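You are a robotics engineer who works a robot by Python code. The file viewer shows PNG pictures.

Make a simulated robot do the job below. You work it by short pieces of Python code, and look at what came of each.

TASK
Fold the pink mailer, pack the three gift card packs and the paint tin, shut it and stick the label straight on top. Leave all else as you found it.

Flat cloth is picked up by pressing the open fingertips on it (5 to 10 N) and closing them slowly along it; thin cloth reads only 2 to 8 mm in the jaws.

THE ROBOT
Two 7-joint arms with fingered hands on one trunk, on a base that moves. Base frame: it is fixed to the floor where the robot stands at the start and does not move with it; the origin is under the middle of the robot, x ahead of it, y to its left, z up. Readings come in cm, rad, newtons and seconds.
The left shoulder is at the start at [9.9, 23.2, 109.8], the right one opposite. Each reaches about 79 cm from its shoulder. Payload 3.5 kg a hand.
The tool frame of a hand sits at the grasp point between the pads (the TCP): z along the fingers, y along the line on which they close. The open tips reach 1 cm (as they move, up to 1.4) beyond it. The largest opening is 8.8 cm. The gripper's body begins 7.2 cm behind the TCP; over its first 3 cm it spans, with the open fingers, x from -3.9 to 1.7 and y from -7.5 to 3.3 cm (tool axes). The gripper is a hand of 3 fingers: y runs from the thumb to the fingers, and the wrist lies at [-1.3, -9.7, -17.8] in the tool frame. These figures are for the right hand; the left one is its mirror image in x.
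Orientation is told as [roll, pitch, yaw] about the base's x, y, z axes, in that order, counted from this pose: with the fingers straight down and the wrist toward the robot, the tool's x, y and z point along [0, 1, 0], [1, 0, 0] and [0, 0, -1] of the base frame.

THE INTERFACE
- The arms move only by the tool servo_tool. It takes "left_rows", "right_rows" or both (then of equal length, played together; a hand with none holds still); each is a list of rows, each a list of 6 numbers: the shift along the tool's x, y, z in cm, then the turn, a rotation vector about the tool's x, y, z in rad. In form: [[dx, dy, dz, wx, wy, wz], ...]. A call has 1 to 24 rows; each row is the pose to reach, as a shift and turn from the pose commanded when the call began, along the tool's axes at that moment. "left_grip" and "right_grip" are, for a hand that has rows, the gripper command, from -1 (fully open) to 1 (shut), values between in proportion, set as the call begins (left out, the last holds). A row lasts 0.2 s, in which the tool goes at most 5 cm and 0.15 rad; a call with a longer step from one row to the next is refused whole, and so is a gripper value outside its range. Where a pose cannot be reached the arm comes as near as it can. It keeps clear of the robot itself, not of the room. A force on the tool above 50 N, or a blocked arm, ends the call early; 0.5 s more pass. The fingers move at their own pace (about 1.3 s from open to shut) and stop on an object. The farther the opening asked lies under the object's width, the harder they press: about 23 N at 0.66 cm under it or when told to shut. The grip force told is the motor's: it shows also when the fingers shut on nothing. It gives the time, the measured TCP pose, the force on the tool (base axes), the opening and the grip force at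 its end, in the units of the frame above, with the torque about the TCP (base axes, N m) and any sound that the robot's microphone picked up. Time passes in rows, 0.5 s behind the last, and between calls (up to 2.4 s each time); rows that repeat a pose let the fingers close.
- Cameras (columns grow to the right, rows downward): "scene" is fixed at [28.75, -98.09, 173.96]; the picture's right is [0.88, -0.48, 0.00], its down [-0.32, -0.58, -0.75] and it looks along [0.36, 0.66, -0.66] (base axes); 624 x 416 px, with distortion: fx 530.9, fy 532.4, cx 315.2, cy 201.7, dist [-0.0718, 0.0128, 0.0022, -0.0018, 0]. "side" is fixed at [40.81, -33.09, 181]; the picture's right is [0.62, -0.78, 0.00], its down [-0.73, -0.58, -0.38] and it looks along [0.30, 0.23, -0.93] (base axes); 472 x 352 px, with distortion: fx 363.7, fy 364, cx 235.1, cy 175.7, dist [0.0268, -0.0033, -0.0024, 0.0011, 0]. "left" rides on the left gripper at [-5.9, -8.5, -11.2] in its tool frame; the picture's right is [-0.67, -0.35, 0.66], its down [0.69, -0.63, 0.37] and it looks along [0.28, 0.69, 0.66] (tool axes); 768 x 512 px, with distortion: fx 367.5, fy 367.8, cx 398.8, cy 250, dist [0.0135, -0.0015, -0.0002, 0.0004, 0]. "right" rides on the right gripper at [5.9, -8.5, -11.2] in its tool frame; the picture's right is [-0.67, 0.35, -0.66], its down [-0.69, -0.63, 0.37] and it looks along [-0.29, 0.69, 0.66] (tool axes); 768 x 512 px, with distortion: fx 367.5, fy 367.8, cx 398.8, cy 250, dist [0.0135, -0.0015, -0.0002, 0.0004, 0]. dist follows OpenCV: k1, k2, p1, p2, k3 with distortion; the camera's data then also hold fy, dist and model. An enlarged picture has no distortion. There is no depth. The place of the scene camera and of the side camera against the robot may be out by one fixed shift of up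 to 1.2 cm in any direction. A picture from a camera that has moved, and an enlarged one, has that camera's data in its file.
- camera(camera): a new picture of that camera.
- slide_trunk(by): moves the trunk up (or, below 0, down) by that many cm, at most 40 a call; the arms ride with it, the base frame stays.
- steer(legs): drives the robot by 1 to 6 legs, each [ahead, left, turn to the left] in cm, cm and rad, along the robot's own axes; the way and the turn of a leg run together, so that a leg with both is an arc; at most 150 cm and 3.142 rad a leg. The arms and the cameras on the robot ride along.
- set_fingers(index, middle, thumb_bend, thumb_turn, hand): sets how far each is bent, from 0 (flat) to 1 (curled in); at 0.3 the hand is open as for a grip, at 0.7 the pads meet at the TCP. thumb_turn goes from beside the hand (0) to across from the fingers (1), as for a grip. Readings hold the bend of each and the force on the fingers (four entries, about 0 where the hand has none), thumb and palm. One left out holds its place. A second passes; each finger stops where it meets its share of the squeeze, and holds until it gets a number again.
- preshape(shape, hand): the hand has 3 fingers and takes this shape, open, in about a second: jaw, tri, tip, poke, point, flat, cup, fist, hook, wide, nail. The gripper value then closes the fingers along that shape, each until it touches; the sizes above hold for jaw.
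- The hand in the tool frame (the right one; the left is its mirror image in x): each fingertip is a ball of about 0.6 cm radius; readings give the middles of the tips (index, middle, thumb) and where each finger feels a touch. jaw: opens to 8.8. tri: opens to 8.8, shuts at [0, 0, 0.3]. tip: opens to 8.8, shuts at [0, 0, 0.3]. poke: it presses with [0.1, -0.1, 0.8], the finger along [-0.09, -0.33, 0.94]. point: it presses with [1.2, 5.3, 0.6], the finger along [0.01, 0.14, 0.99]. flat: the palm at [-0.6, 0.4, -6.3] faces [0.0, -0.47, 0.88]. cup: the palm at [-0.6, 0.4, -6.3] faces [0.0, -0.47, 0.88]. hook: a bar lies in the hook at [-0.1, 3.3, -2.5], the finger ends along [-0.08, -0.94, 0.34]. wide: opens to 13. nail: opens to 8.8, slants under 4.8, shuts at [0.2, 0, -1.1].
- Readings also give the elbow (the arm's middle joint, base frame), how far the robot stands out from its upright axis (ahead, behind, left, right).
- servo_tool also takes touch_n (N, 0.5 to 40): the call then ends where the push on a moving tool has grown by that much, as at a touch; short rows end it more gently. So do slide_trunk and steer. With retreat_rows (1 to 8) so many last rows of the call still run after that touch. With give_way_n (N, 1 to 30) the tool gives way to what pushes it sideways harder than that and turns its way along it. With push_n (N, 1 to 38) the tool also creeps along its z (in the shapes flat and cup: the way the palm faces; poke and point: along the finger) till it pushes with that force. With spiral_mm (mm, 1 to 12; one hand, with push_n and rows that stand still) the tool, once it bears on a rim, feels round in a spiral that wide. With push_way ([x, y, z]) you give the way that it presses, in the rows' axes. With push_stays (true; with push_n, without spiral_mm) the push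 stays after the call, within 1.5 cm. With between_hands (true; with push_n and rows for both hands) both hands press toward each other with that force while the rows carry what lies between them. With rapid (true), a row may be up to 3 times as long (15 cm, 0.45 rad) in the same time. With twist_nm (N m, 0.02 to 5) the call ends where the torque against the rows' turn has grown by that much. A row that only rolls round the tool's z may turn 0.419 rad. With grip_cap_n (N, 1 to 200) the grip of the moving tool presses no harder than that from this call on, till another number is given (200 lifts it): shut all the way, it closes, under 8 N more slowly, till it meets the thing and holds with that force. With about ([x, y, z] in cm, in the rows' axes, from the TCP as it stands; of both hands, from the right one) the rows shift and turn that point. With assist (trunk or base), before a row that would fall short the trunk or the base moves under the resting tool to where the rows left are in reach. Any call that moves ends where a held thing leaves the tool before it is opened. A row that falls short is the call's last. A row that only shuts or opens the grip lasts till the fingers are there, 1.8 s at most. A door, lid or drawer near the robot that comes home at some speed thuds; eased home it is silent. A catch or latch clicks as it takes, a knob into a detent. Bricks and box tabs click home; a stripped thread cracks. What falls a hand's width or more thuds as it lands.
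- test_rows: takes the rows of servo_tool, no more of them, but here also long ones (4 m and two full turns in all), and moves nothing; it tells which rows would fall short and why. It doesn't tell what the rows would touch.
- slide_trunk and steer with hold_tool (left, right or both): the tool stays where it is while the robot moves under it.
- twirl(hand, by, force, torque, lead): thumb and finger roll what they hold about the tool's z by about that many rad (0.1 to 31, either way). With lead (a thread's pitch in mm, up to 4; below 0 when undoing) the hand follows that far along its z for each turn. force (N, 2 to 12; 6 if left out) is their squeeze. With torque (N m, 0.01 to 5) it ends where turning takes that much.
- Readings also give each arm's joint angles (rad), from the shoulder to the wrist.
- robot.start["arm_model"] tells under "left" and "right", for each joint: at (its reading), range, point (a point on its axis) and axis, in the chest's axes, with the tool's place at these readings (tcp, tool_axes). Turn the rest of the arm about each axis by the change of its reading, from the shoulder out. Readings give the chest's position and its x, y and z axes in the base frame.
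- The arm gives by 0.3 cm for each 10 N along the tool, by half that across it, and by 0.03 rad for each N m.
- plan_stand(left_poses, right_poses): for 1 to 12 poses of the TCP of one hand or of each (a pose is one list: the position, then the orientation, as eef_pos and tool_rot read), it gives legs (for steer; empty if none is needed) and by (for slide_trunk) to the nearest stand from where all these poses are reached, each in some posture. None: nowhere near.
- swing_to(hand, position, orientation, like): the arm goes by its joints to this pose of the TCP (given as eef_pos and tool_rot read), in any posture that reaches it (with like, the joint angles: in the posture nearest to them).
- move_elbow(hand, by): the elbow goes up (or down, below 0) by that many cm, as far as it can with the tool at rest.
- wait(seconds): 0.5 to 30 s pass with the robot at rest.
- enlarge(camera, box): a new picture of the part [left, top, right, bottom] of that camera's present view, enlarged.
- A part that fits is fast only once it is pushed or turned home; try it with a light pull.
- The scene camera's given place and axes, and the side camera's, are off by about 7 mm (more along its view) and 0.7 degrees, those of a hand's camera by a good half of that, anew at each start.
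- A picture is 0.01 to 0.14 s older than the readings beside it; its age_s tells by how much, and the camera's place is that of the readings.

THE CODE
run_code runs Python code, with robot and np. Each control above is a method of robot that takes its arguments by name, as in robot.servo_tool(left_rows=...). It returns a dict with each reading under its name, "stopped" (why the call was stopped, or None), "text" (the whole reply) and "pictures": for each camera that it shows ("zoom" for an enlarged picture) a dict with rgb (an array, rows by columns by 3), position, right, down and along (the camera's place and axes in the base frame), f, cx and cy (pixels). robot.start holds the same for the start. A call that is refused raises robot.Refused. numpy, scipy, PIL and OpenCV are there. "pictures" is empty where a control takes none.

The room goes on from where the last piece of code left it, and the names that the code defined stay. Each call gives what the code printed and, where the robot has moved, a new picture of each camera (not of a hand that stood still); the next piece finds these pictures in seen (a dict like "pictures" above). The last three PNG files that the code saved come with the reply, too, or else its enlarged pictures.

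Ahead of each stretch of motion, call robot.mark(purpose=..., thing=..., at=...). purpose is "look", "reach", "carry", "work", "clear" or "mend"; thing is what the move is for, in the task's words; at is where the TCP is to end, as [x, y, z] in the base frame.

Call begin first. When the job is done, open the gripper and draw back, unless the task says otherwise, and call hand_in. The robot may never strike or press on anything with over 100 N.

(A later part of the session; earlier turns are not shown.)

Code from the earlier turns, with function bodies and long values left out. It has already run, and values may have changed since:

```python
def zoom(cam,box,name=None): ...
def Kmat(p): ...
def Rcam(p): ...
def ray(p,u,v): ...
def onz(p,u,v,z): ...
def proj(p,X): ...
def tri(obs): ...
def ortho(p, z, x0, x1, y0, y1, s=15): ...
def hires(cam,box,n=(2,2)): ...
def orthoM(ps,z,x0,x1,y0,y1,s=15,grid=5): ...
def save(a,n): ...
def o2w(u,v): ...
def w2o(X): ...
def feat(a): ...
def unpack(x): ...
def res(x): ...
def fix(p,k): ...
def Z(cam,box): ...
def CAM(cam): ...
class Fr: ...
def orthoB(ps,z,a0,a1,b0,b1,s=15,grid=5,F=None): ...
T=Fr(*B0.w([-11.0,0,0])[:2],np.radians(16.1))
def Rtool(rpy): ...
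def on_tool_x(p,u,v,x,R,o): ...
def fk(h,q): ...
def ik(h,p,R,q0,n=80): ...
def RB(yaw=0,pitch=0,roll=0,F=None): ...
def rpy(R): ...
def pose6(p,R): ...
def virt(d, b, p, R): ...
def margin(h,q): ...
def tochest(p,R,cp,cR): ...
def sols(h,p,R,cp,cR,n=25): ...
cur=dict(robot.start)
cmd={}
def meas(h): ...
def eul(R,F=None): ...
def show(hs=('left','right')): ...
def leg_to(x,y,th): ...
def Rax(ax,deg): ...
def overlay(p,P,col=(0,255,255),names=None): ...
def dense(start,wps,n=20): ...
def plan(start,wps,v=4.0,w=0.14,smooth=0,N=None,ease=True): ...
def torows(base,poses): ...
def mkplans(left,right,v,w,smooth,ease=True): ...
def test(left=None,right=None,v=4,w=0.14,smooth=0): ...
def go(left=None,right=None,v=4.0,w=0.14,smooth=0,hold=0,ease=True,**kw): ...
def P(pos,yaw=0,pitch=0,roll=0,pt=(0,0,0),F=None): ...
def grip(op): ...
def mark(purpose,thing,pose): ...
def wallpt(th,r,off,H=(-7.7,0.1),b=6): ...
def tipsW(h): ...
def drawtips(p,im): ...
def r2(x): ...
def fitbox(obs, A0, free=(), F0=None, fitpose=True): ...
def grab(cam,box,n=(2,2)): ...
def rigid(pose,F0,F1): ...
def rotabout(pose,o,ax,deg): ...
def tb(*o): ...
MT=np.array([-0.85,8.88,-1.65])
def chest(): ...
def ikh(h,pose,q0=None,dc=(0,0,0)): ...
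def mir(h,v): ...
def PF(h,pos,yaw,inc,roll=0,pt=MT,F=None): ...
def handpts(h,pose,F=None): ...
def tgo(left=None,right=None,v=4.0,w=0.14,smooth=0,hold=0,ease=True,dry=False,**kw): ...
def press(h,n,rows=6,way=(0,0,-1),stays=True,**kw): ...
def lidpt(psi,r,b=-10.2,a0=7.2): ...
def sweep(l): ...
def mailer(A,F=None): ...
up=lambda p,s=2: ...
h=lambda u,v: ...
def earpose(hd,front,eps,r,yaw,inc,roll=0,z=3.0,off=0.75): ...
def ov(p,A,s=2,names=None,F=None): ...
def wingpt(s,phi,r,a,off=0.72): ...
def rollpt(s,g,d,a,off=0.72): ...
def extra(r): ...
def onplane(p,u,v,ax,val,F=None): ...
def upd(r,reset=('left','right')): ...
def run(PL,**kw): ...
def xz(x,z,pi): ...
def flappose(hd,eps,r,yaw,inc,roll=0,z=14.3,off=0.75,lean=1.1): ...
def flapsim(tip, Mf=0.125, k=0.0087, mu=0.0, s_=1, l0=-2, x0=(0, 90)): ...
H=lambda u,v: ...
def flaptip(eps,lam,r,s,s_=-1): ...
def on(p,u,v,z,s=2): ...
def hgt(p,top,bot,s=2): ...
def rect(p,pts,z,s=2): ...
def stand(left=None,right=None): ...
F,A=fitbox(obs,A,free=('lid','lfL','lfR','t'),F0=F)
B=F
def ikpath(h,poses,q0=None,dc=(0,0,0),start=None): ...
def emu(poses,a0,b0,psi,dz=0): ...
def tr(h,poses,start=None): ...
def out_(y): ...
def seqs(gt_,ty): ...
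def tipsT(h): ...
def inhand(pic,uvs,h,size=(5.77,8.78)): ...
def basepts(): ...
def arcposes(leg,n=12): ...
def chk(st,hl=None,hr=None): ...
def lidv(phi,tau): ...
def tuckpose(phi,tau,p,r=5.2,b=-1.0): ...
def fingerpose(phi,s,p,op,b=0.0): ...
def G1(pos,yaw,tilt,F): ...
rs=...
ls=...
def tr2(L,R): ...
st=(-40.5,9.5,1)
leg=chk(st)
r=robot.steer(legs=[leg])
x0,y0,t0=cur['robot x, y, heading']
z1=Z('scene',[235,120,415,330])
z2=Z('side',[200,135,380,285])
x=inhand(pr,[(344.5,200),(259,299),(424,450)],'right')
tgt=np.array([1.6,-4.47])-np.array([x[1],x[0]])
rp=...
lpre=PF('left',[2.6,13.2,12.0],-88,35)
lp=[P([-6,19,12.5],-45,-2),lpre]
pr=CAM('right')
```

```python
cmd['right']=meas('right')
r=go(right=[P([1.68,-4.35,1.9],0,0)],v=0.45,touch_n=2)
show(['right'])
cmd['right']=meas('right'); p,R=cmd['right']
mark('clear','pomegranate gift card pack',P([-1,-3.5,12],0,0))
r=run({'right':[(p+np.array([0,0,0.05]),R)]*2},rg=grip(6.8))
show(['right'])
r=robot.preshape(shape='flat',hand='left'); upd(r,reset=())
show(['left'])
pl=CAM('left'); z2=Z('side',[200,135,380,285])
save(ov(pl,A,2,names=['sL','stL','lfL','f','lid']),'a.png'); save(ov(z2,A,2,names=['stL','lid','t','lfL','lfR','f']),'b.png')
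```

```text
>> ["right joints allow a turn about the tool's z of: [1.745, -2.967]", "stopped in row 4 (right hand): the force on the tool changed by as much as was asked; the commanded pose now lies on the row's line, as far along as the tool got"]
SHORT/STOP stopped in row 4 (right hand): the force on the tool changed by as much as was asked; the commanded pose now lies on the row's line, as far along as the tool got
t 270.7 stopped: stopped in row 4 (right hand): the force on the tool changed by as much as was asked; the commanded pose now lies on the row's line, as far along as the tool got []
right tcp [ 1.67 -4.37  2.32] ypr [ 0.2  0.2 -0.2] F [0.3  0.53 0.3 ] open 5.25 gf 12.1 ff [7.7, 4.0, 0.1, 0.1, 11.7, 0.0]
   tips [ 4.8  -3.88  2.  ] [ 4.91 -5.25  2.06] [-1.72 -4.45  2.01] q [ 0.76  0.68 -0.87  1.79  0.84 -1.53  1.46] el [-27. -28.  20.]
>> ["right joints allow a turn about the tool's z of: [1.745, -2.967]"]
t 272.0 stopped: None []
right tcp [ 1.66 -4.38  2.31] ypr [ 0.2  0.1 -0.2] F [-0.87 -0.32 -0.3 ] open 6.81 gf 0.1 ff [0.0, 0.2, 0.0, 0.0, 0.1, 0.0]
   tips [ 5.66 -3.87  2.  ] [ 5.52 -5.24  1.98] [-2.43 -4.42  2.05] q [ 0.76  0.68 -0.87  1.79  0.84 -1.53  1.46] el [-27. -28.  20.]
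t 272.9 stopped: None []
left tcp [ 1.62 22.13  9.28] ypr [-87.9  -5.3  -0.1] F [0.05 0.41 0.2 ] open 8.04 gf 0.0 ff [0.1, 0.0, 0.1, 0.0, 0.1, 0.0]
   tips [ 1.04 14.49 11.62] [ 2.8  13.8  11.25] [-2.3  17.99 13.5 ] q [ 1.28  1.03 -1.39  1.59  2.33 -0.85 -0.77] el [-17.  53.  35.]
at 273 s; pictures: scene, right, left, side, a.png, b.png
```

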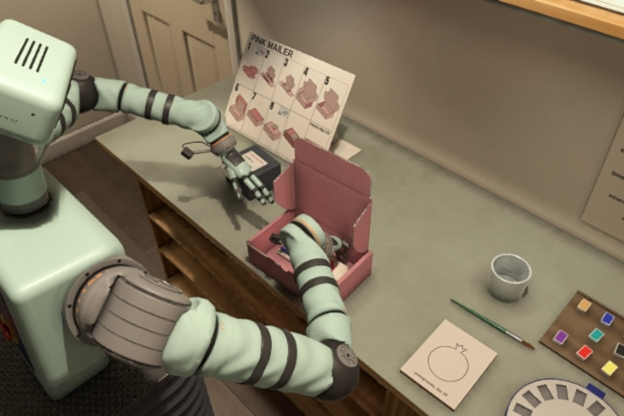

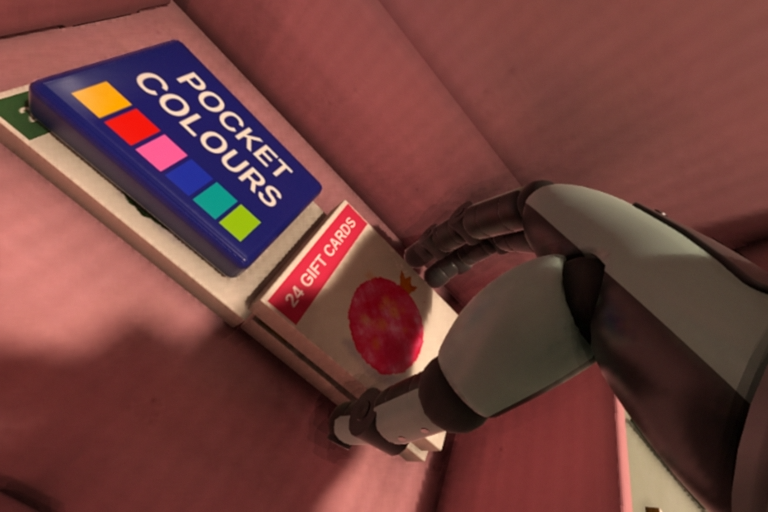

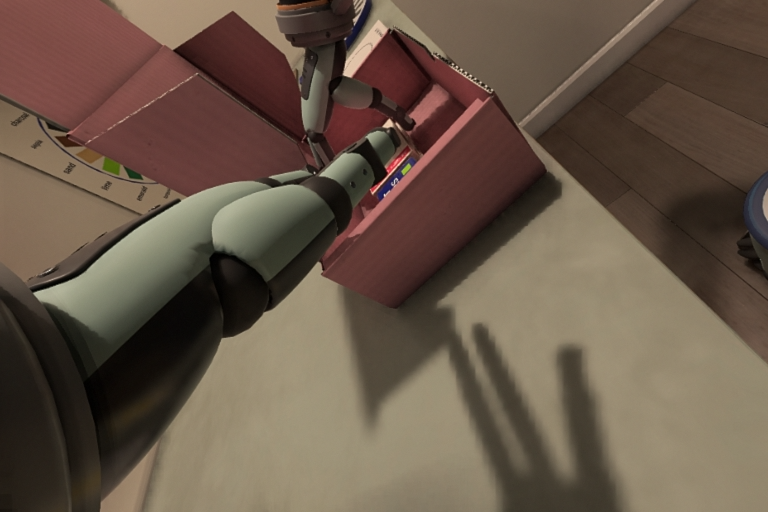

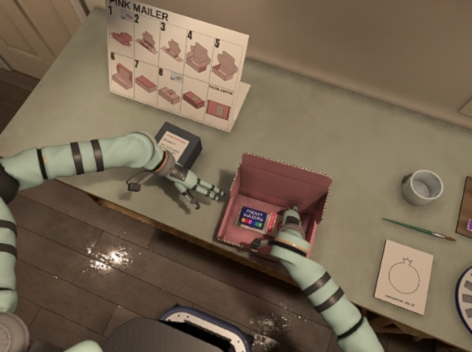

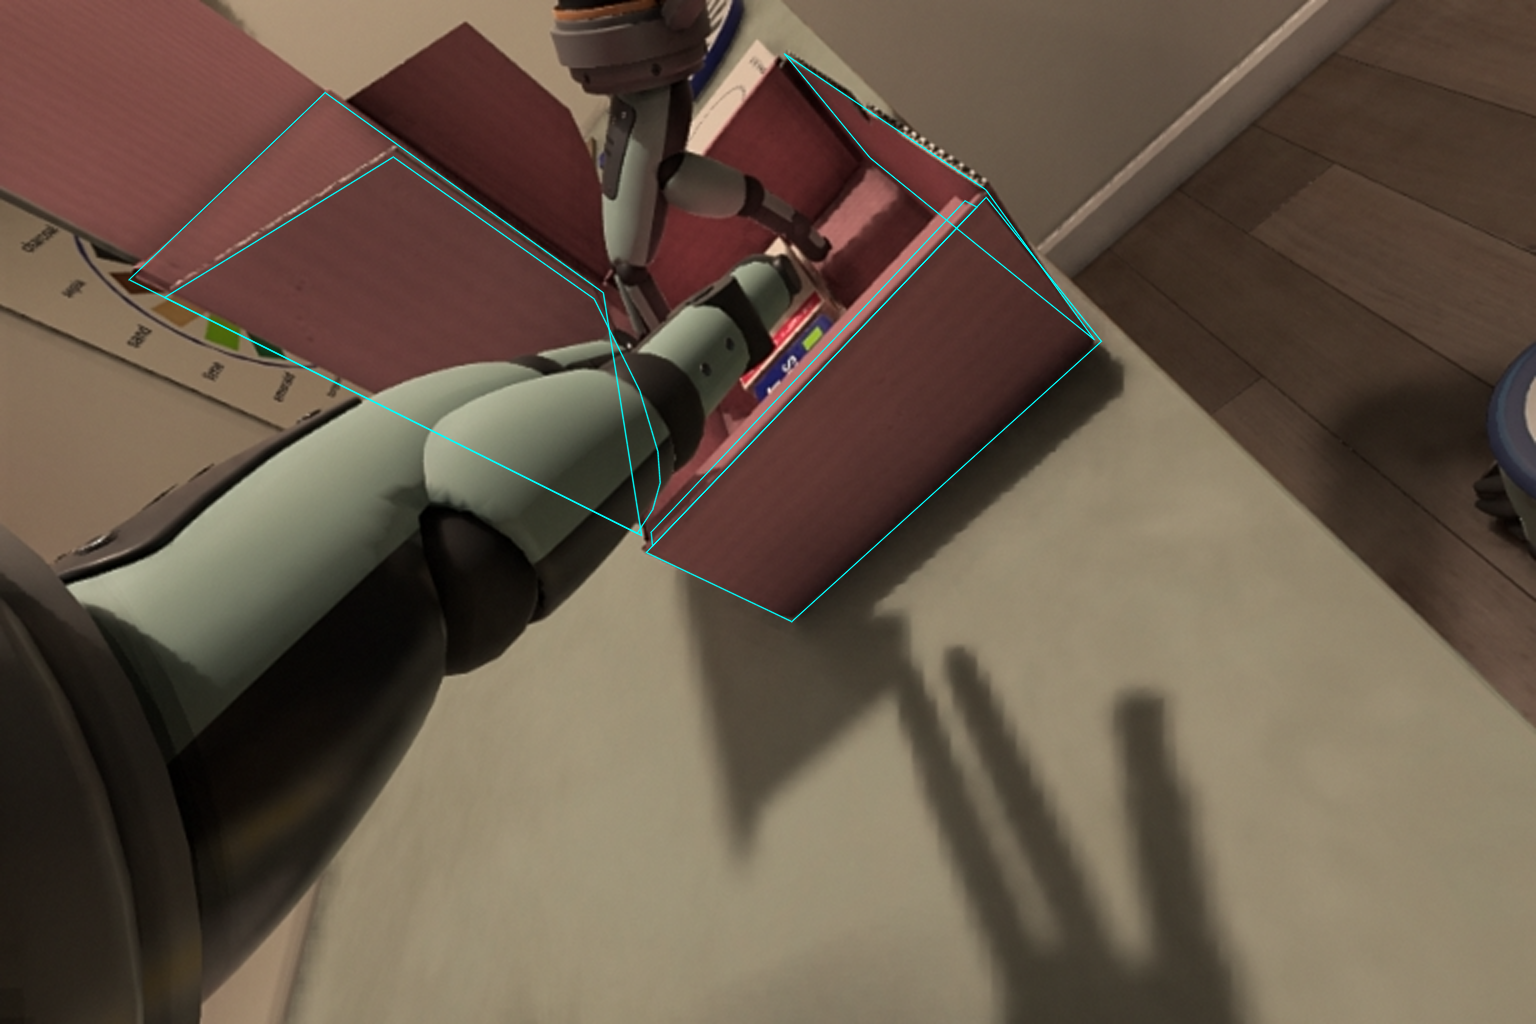

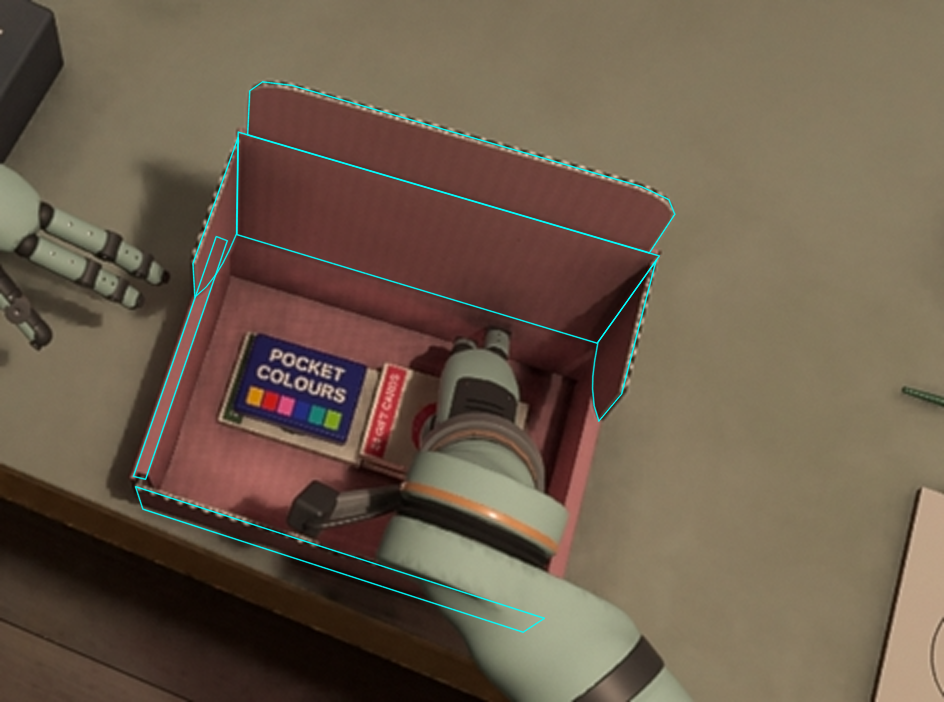

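```python
cmd['right']=meas('right'); cmd['left']=meas('left')
ok=tgo(right=[P([1.4,-4.3,5.5],0,0)],v=2.5)
MTl=np.array(cur['left_fingertips'][1]); print('left MT now',MTl, mir('left',MT))
lh=PF('left',[2.6,12.05,8.6],-88,35,pt=mir('left',MTl))
rp=[P([0,-3,13],0,0),P([1.8,-1.5,26],0,0),P([4.6,-1,31.6],0,0),P([7.7,-1,31.6],0,0)]
mark('reach','tuck flap of the pink mailer',tuckpose(89.4,-1.8,0,4.9))
ok=tgo(left=[lh],right=rp,v=3.4,smooth=2,rg=grip(4.0))
show()
pr=CAM('right'); pl=CAM('left'); z2=Z('side',[200,135,380,285])
save(ov(pr,A,2,names=['lid','t']),'a.png'); save(ov(z2,A,2,names=['stL','lid','t','lfL','lfR','f']),'b.png'); save(ov(pl,A,2,names=['stL','lfL']),'c.png')
```

```text
>> ["right joints allow a turn about the tool's z of: [1.571, -5.061]"]
left MT now [ 0.94  8.68 -1.43] [ 0.85  8.88 -1.65]
>> ["left joints allow a turn about the tool's z of: [3.665, -0.349]", "right joints allow a turn about the tool's z of: [1.571, -2.094]"]
t 276.5 stopped: None []
left tcp [ 1.35 20.56  6.71] ypr [-87.9  -5.4   0.1] F [-0.6   0.12  0.6 ] open 8.04 gf 0.0 ff [0.1, 0.1, 0.1, 0.0, 0.1, 0.1]
   tips [ 0.6 12.6  9.5] [ 2.55 12.08  8.85] [-1.91 16.15 11.07] q [ 1.24  0.96 -1.4   1.56  2.27 -0.81 -0.78] el [-16.  52.  33.]
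right tcp [ 7.82 -1.17 31.8 ] ypr [ 0.1 -0.1  0.1] F [-0.4   0.36 -0.4 ] open 3.92 gf 0.0 ff [0.1, 0.1, 0.1, 0.0, 0.1, 0.0]
   tips [10.45 -0.63 31.46] [10.37 -2.02 31.48] [ 5.16 -1.18 31.4 ] q [ 1.38  0.66 -0.64  1.64  1.6  -2.16  1.63] el [-16. -23.  35.]
at 276 s; pictures: scene, right, left, side, a.png, b.png, c.png
```

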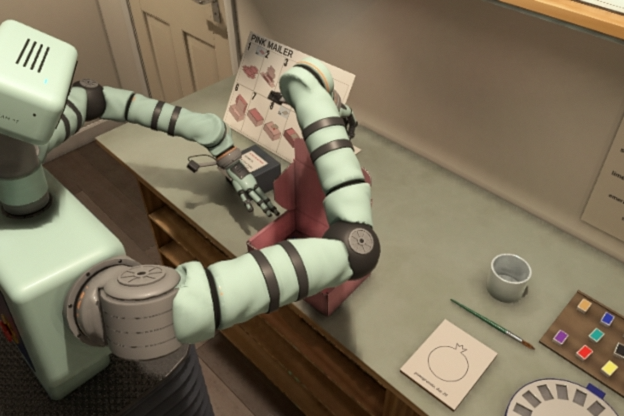

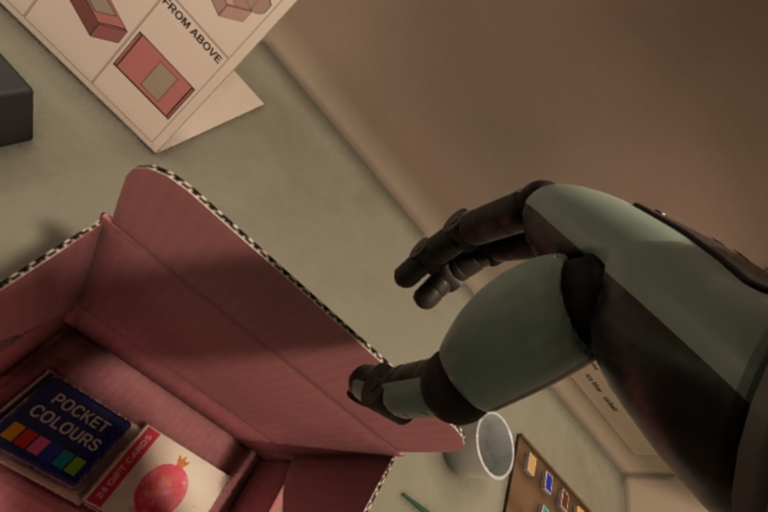

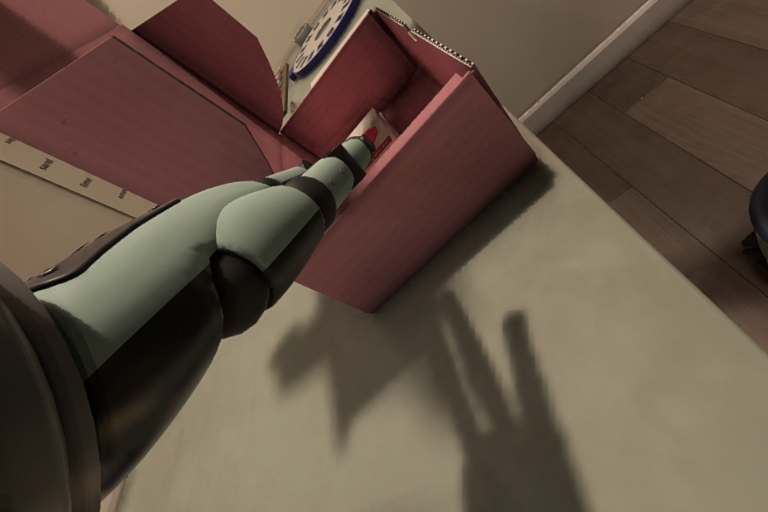

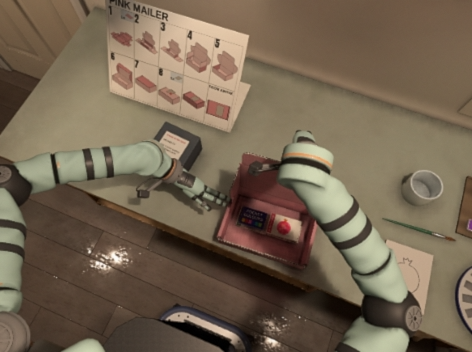

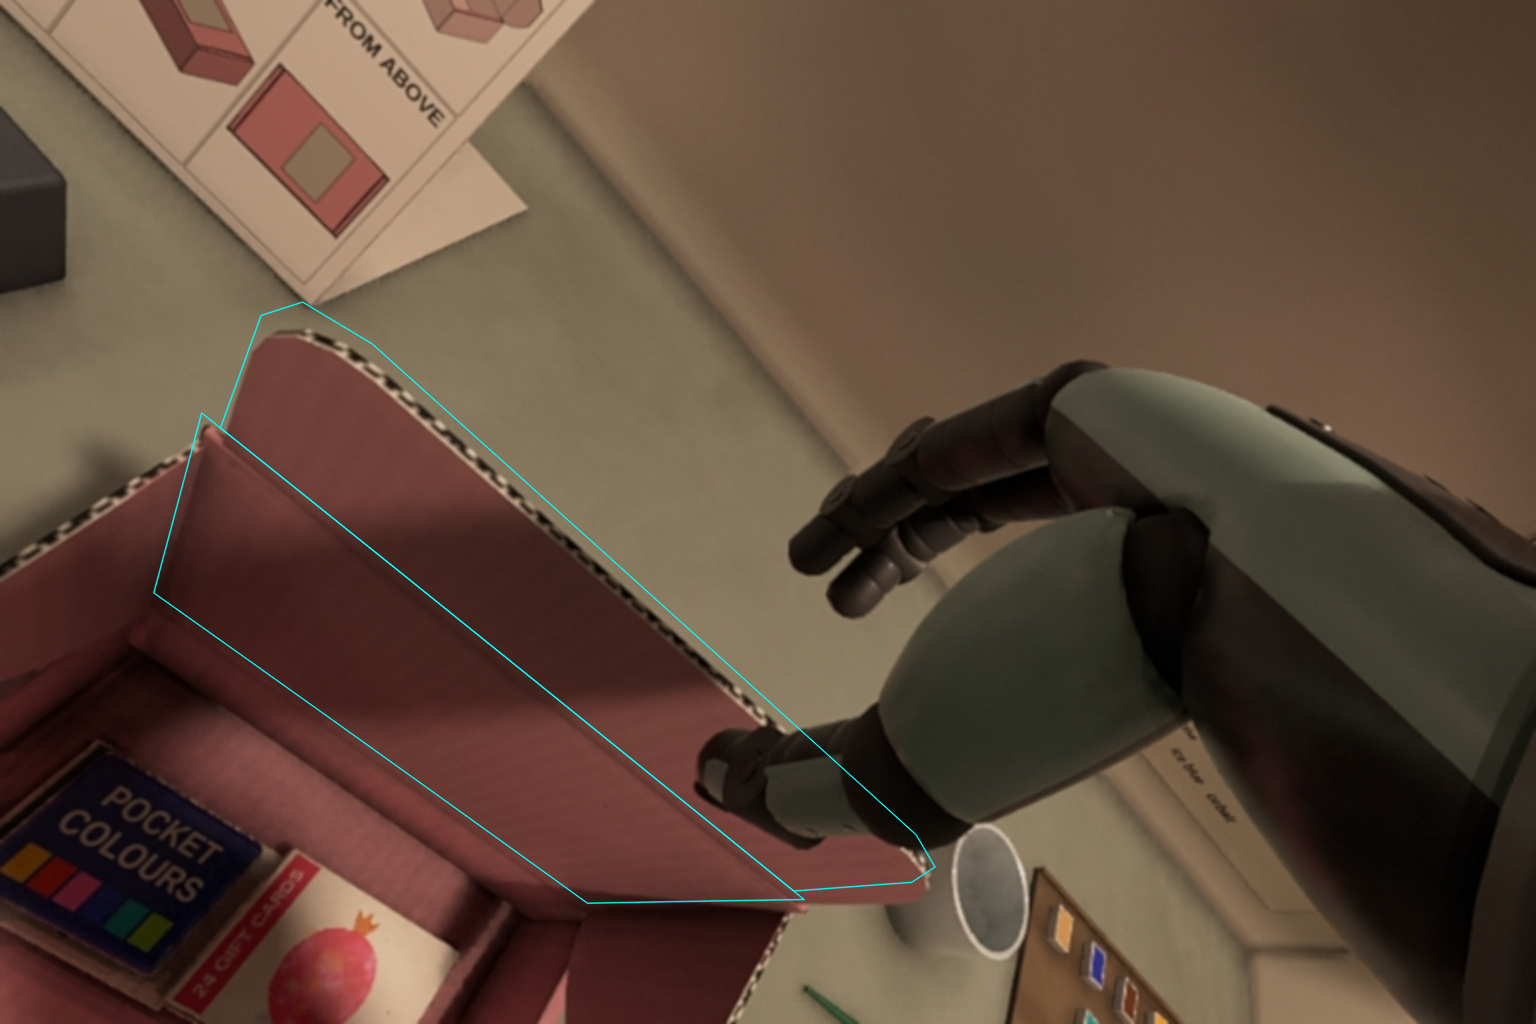

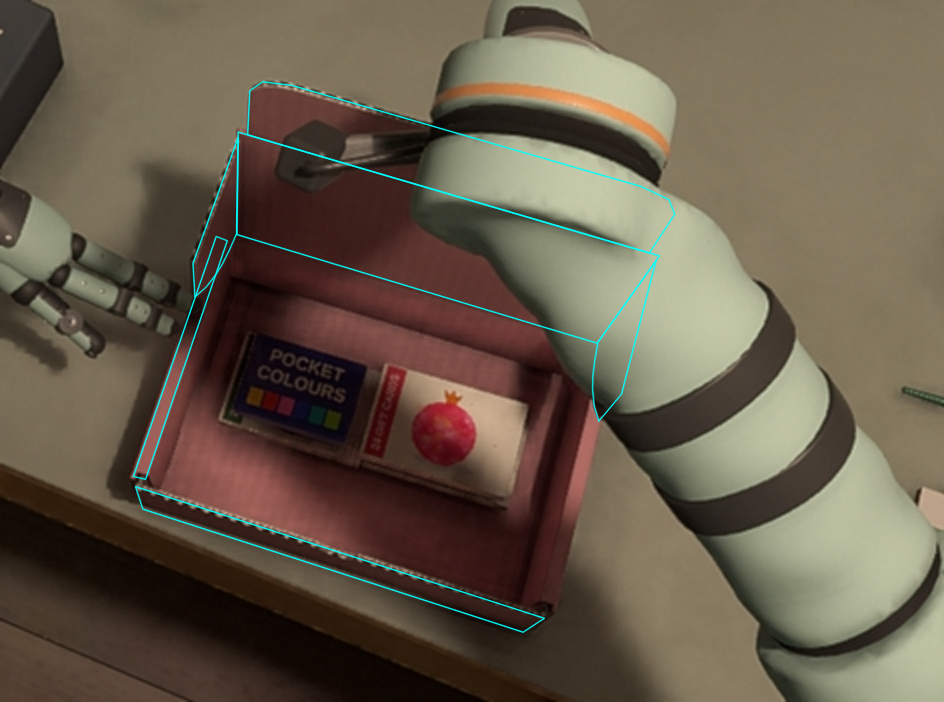

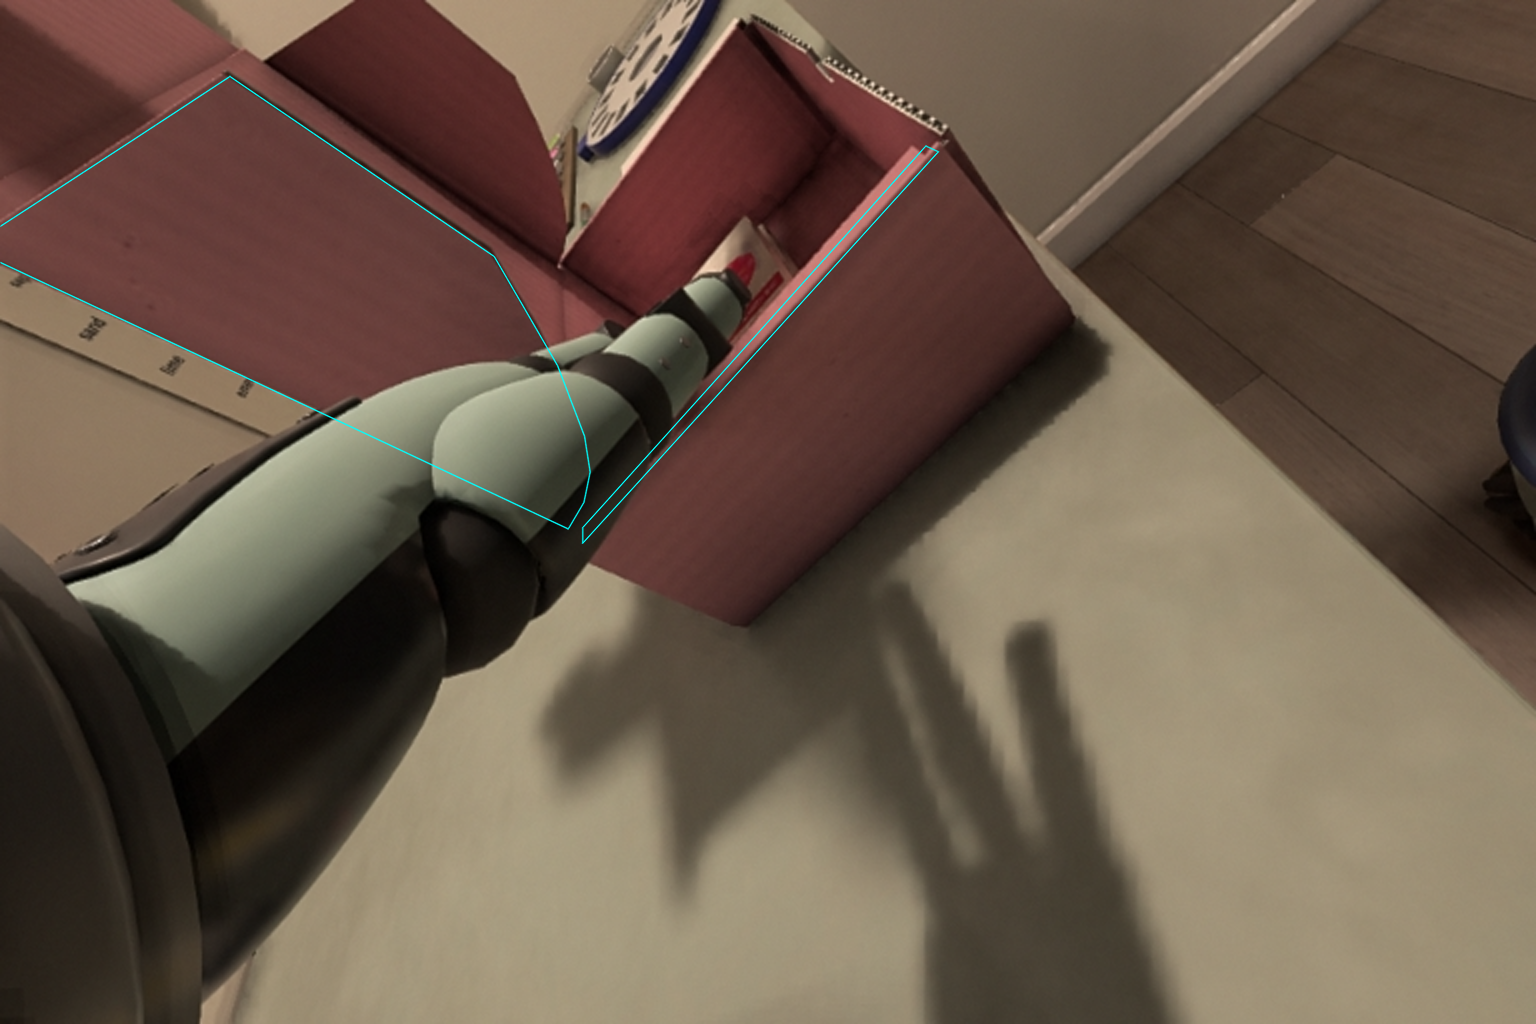

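```python
for u,v in [(450,435),(600,570),(750,703)]: print(B.l(onz(pr,u/2,v/2,80+29.3)).round(2))
print('rim',[B.l(onz(pl,u/2,v/2,87.55)).round(2) for u,v in [(914,150),(945,143),(800,262)]])
cmd['left']=meas('left'); MTl=np.array(cur['left_fingertips'][1])
lh=PF('left',[2.6,11.9,8.2],-88,35,pt=mir('left',MTl))
g=tuckpose(89.4,-1.8,0,4.9); g=(g[0]+B.R@np.array([-0.3,0,0]),g[1])
cmd['right']=meas('right')
ok=tgo(left=[lh],right=[g],v=1.5)
mark('work','pink mailer (hold it down)',lh)
press('left',10,rows=5); cmd['left']=meas('left')
show()
z2=Z('side',[200,180,260,240]); save(up(z2,2),'b.png')
pr=CAM('right'); save(ov(pr,A,2,names=['lid','t']),'a.png')
```

```text
[ 7.53  6.11 29.3 ]
[ 7.5   2.18 29.3 ]
[ 7.52 -2.37 29.3 ]
rim [array([-7.14, 11.13,  7.55]), array([-7.66, 12.11,  7.55]), array([-3.12, 10.5 ,  7.55])]
>> ["left joints allow a turn about the tool's z of: [3.665, -0.349]", "right joints allow a turn about the tool's z of: [1.571, -2.094]"]
["left joints allow a turn about the tool's z of: [3.665, -0.349]"]
t 279.2 stopped: None []
left tcp [ 1.26 20.29  4.97] ypr [-88.  -5.   0.] F [-0.53  0.3   1.4 ] open 8.04 gf 0.0 ff [0.3, 1.1, 0.1, 0.1, 0.1, 0.1]
   tips [ 0.49 12.3   7.7 ] [ 2.47 11.34  8.15] [-2.   15.85  9.3 ] q [ 1.22  0.93 -1.4   1.53  2.25 -0.79 -0.79] el [-17.  51.  33.]
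right tcp [ 7.58 -0.73 27.63] ypr [ 0.1 -0.1  0.1] F [-0.18 -0.47 -0.2 ] open 3.92 gf 0.0 ff [0.1, 0.0, 0.0, 0.1, 0.0, 0.1]
   tips [10.21 -0.19 27.29] [10.13 -1.58 27.31] [ 4.92 -0.73 27.23] q [ 1.29  0.65 -0.67  1.69  1.5  -2.09  1.61] el [-17. -23.  33.]
at 279 s; pictures: scene, right, left, side, b.png, a.png
```

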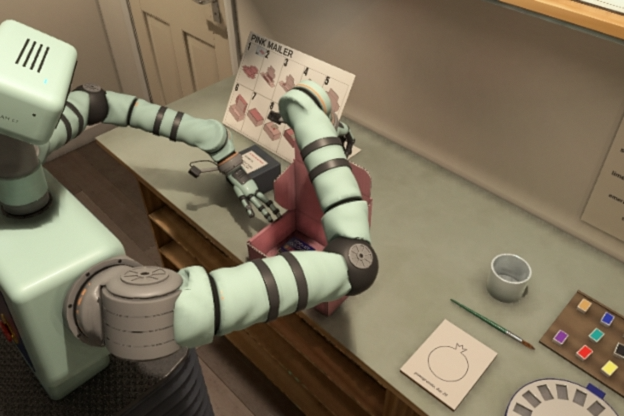

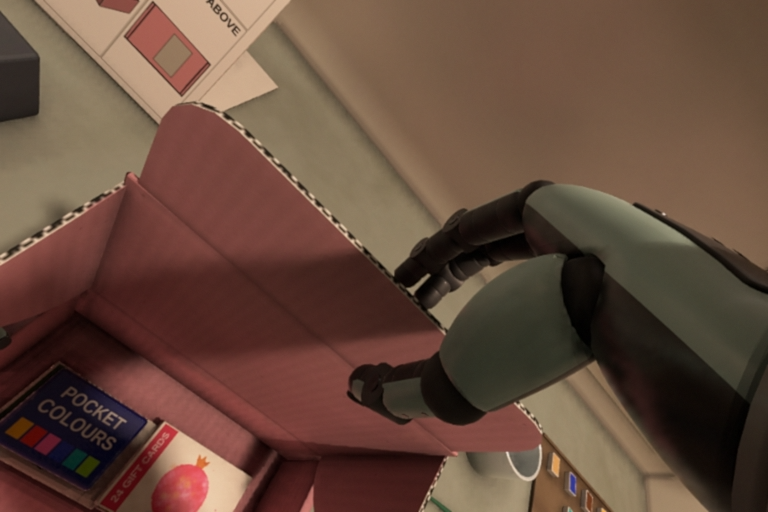

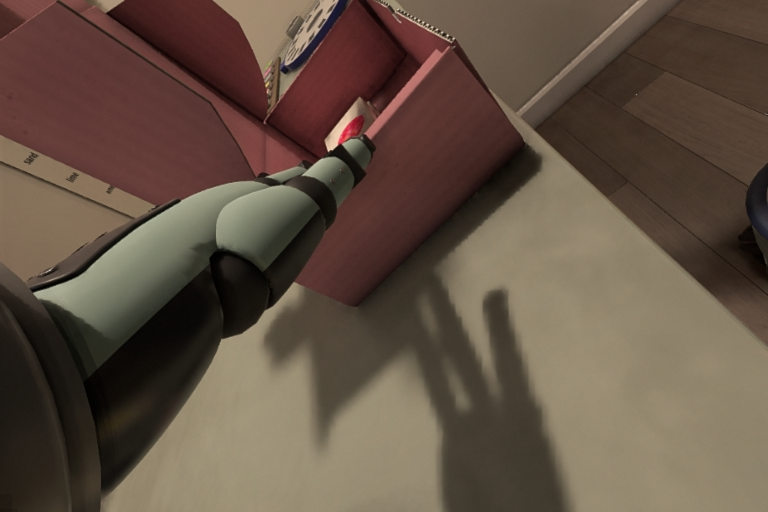

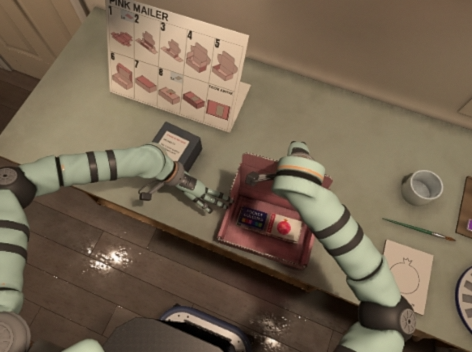

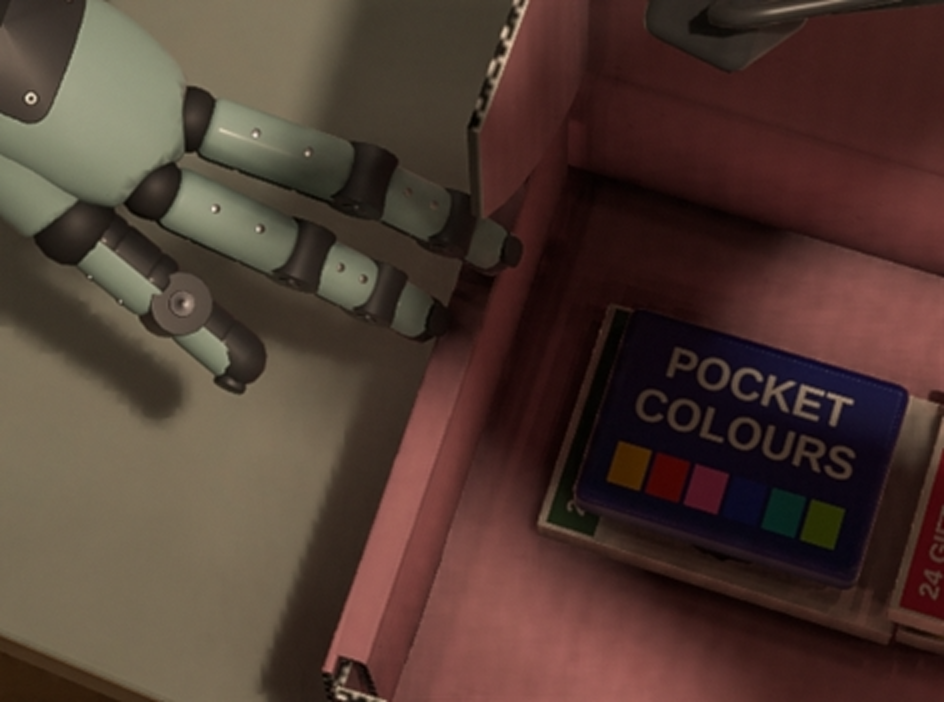

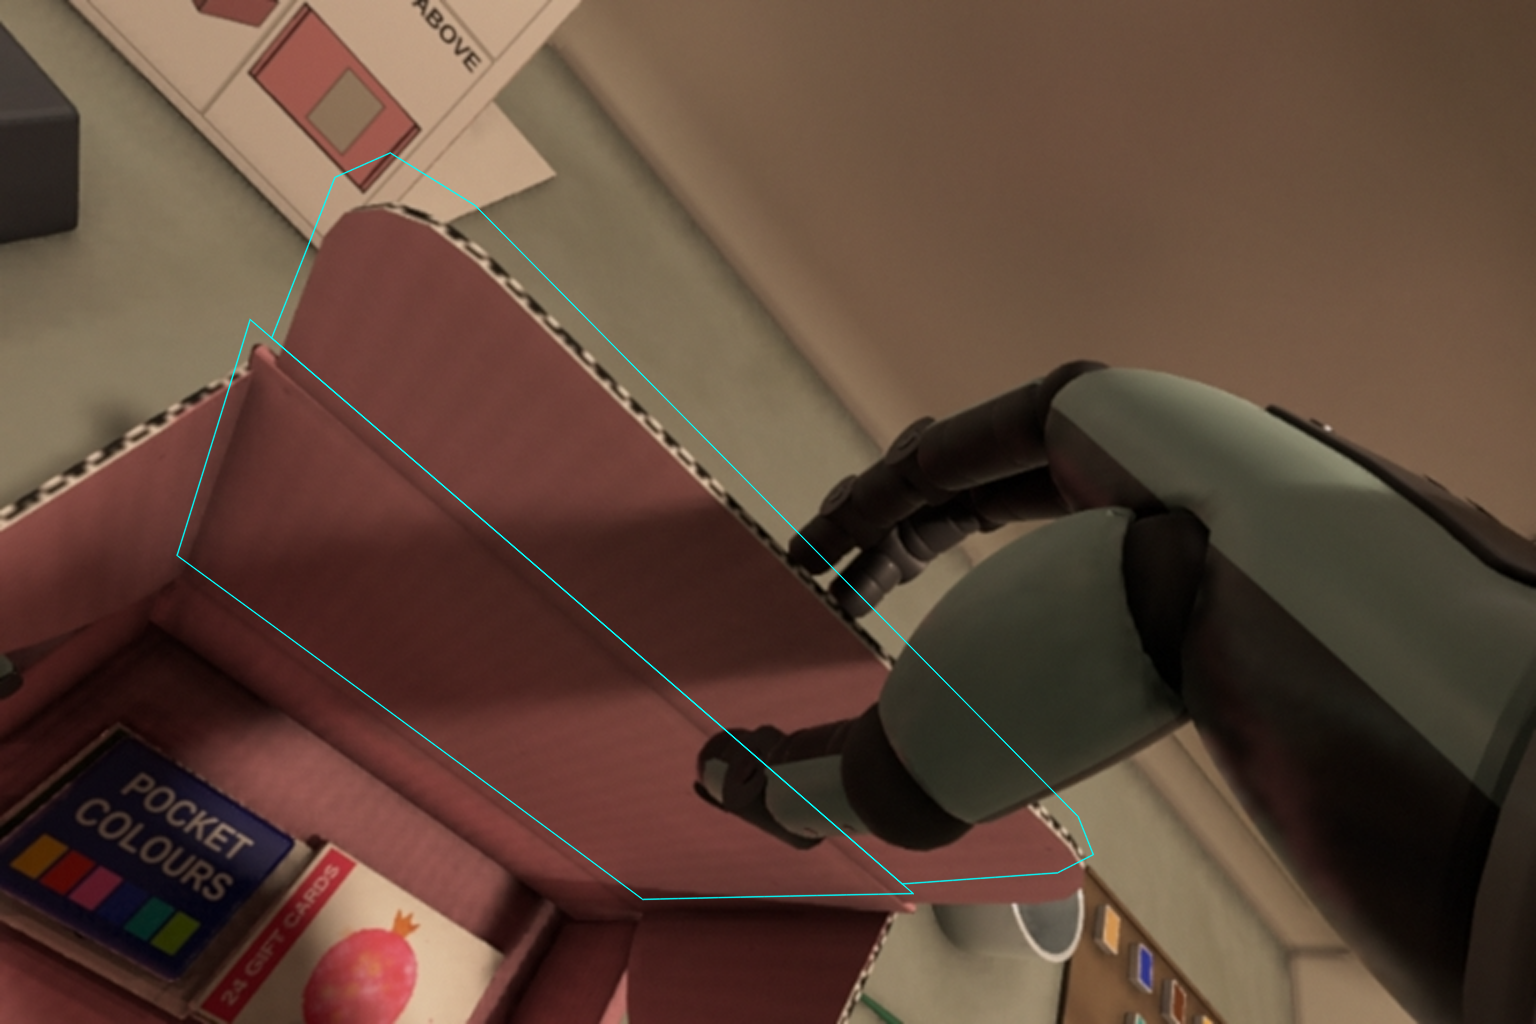

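```python
cmd['left']=meas('left')
l0=PF('left',[2.6,12.0,8.55],-88,52,pt=mir('left',[0.94,8.68,-1.43])); l1=PF('left',[2.6,11.95,8.15],-88,53,pt=mir('left',[0.94,8.8,-1.52])); l2=PF('left',[2.6,11.95,8.1],-88,54,pt=mir('left',[0.94,9.15,-1.86]))
mark('mend','pink mailer (hold it down)',l2)
ok=tgo(left=[l0],v=1.5,w=0.12); show(['left'])
```

```text
>> ["left joints allow a turn about the tool's z of: [1.571, -2.793]"]
t 281.1 stopped: None []
left tcp [ 1.28 20.76  8.84] ypr [-88.3  12.3   0.1] F [ 0.21 -0.29 -0.3 ] open 8.04 gf 0.0 ff [0.0, 0.0, 0.0, 0.0, 0.0, 0.0]
   tips [ 0.49 12.33  9.08] [ 2.38 11.73  8.5 ] [-1.98 15.25 11.68] q [ 1.51  0.9  -1.6   1.59  2.12 -0.97 -0.37] el [-14.  48.  39.]
at 281 s; pictures: scene, left, side
```

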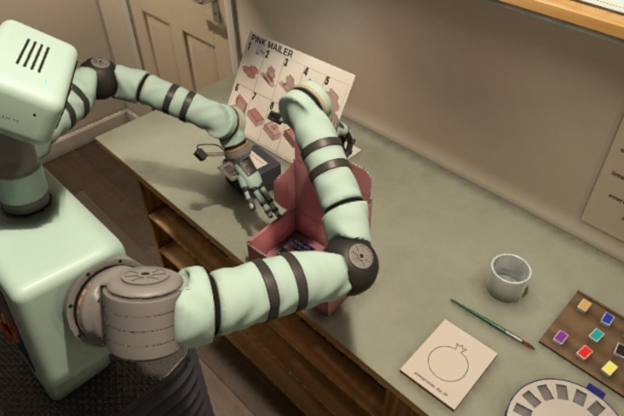

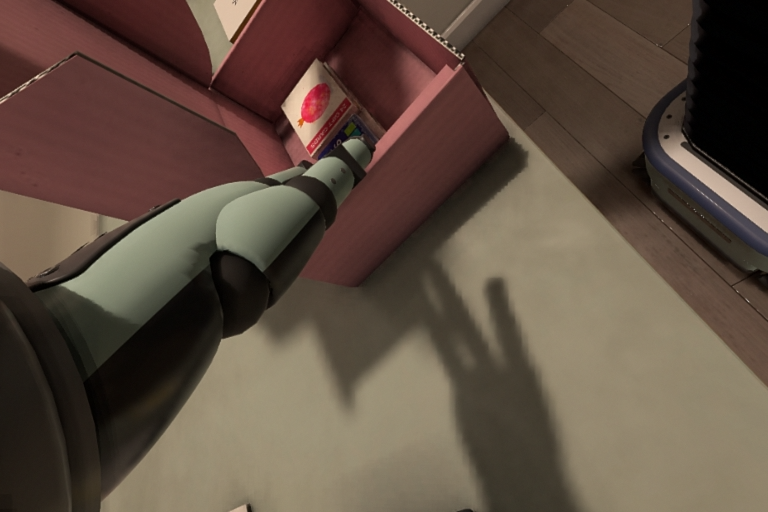

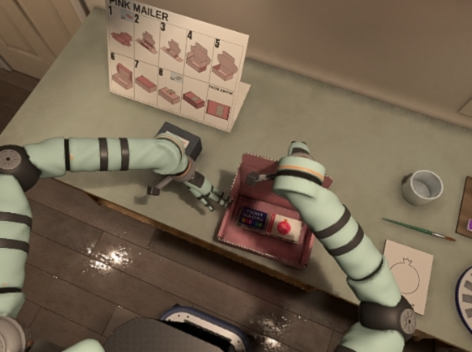

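```python
print(cur['left_fingertips']); cmd['left']=meas('left')
ok=tgo(left=[PF('left',[2.6,11.92,8.15],-88,54,pt=mir('left',[0.94,9.05,-1.72]))],v=0.4)
mark('work','pink mailer (hold it down)',l2)
press('left',10,rows=6); cmd['left']=meas('left')
show(['left']); print(cur['left_fingertips'],cur.get('left_touch'))
z2=Z('side',[200,180,260,240]); save(up(z2,2),'b.png')
```

```text
[[-1.04, 8.16, -2.03], [0.83, 8.92, -1.6], [-3.41, 4.68, -3.94]]
>> ["left joints allow a turn about the tool's z of: [1.571, -2.793]"]
["left joints allow a turn about the tool's z of: [1.745, -2.793]"]
t 283.1 stopped: None []
left tcp [ 1.3  21.04  8.06] ypr [-87.6  12.8   0.1] F [0.16 4.42 8.  ] open 8.04 gf 0.0 ff [0.0, 8.5, 0.0, 0.0, 0.0, 0.0]
   tips [ 0.61 12.6   8.23] [ 2.63 11.76  7.88] [-1.89 15.47 10.86] q [ 1.5   0.89 -1.6   1.57  2.1  -0.96 -0.37] el [-14.  48.  39.]
[[-1.04, 8.16, -2.03], [0.94, 9.14, -1.89], [-3.41, 4.68, -3.94]] [None, [0.92, 9.33, -1.6], None]
at 283 s; pictures: scene, left, side, b.png
```

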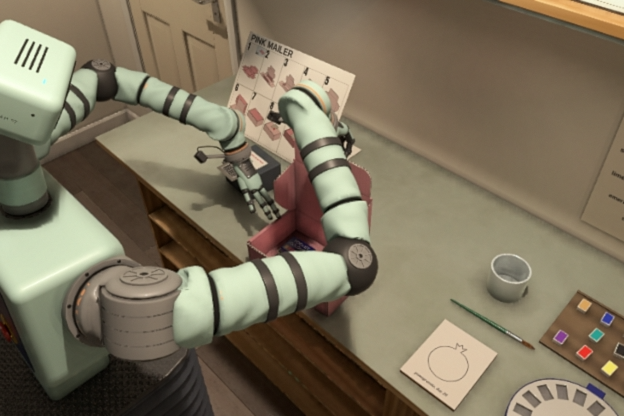

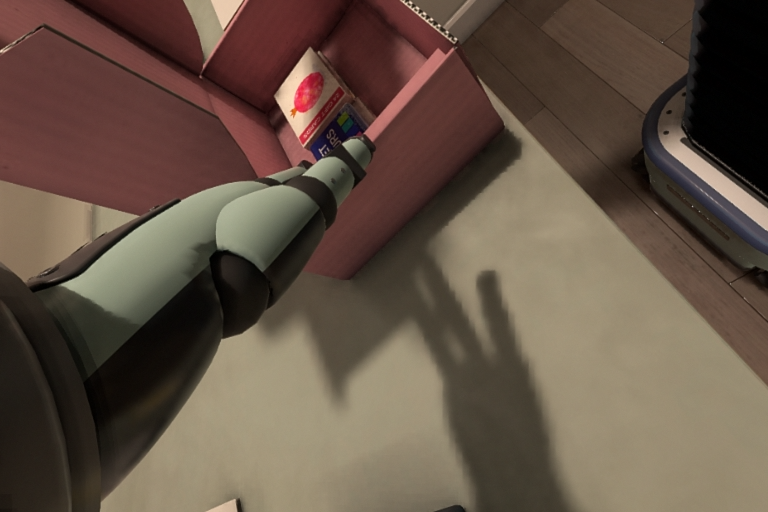

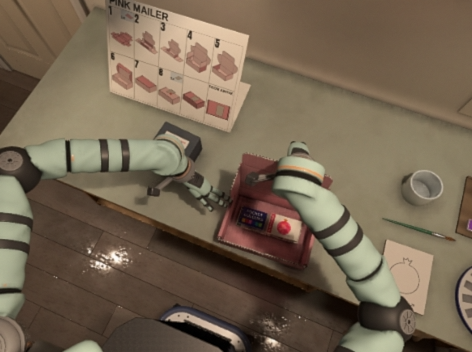

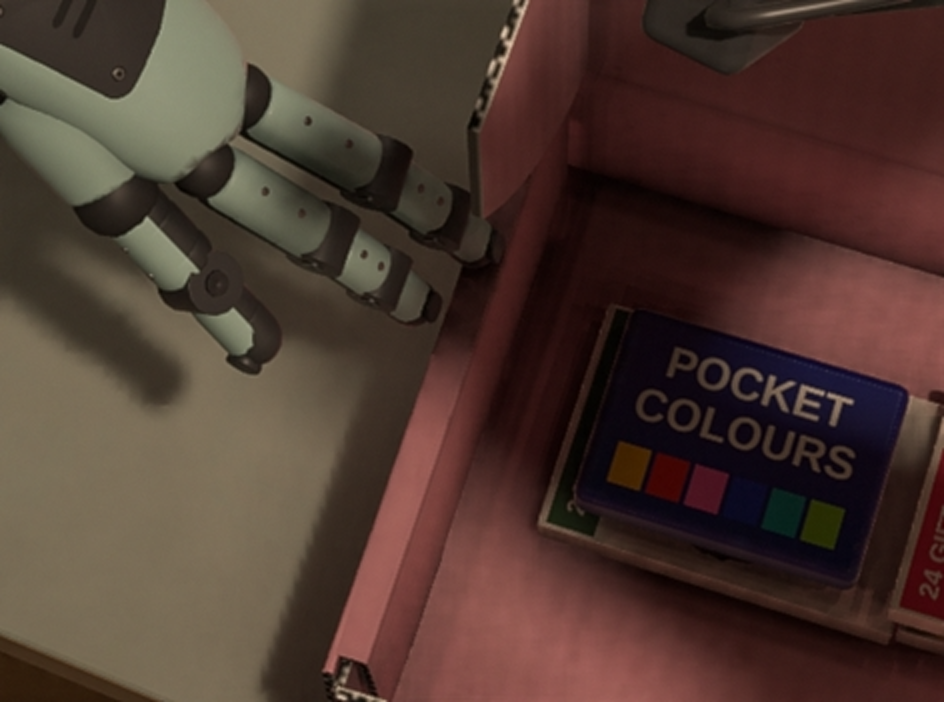

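```python
cmd['right']=meas('right')
off=B.R@np.array([-0.3,0,0.0])
def tp(phi,tau,p,r=4.9):
    q=tuckpose(phi,tau,p,r,b=-0.9); return (q[0]+off,q[1])
fold=[tp(89,8,-10),tp(88,20,-22),tp(87.5,32,-33),tp(87,45,-44),tp(87,60,-56),tp(87,75,-68),tp(87,88,-78),tp(87,99,-87)]
print(tgo(right=fold,v=1.0,w=0.1,dry=True))
mark('work','tuck flap of the pink mailer',fold[-1])
r=run({'right':[tp(89.4,-1.8,0)]*4},rg=1,grip_cap_n=16); show(['right'])
if cur['right_opening']<0.6:
    ok=tgo(right=fold[:4],v=0.9,w=0.09,smooth=1)
show()
z1=Z('scene',[235,120,415,330]); pl=CAM('left'); A2=dict(A,lid=5,t=45)
save(ov(z1,A2,2,names=['lid','t','lfL','lfR','f']),'a.png'); pr=CAM('right'); save(ov(pr,A2,2,names=['lid','t']),'b.png')
```

```text
17 rows; every row is in reach
True
>> ["right joints allow a turn about the tool's z of: [1.571, -2.094]"]
t 284.4 stopped: None []
right tcp [ 7.52 -0.88 27.75] ypr [-0.3 -0.2 -0. ] F [-0.02 -0.63 -0.5 ] open 0.64 gf 0.1 ff [0.0, 0.0, 0.0, 0.1, 0.0, 0.0]
   tips [ 8.4  -0.32 27.4 ] [ 8.45 -1.76 27.46] [ 6.36 -0.82 27.49] q [ 1.29  0.65 -0.67  1.68  1.5  -2.09  1.62] el [-17. -24.  33.]
t 284.4 stopped: None []
left tcp [ 1.31 21.02  8.03] ypr [-87.7  12.2   0.1] F [-0.42  3.15  9.7 ] open 8.04 gf 0.0 ff [0.0, 10.6, 0.0, 0.0, 0.0, 0.0]
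   tips [ 0.61 12.58  8.29] [ 2.54 11.87  7.92] [-1.88 15.48 10.89] q [ 1.49  0.9  -1.6   1.57  2.11 -0.96 -0.39] el [-14.  48.  38.]
right tcp [ 7.52 -0.88 27.75] ypr [-0.3 -0.2 -0. ] F [-0.02 -0.63 -0.5 ] open 0.64 gf 0.1 ff [0.0, 0.0, 0.0, 0.1, 0.0, 0.0]
   tips [ 8.4  -0.32 27.4 ] [ 8.45 -1.76 27.46] [ 6.36 -0.82 27.49] q [ 1.29  0.65 -0.67  1.68  1.5  -2.09  1.62] el [-17. -24.  33.]
at 285 s; pictures: scene, right, side, a.png, b.png
```

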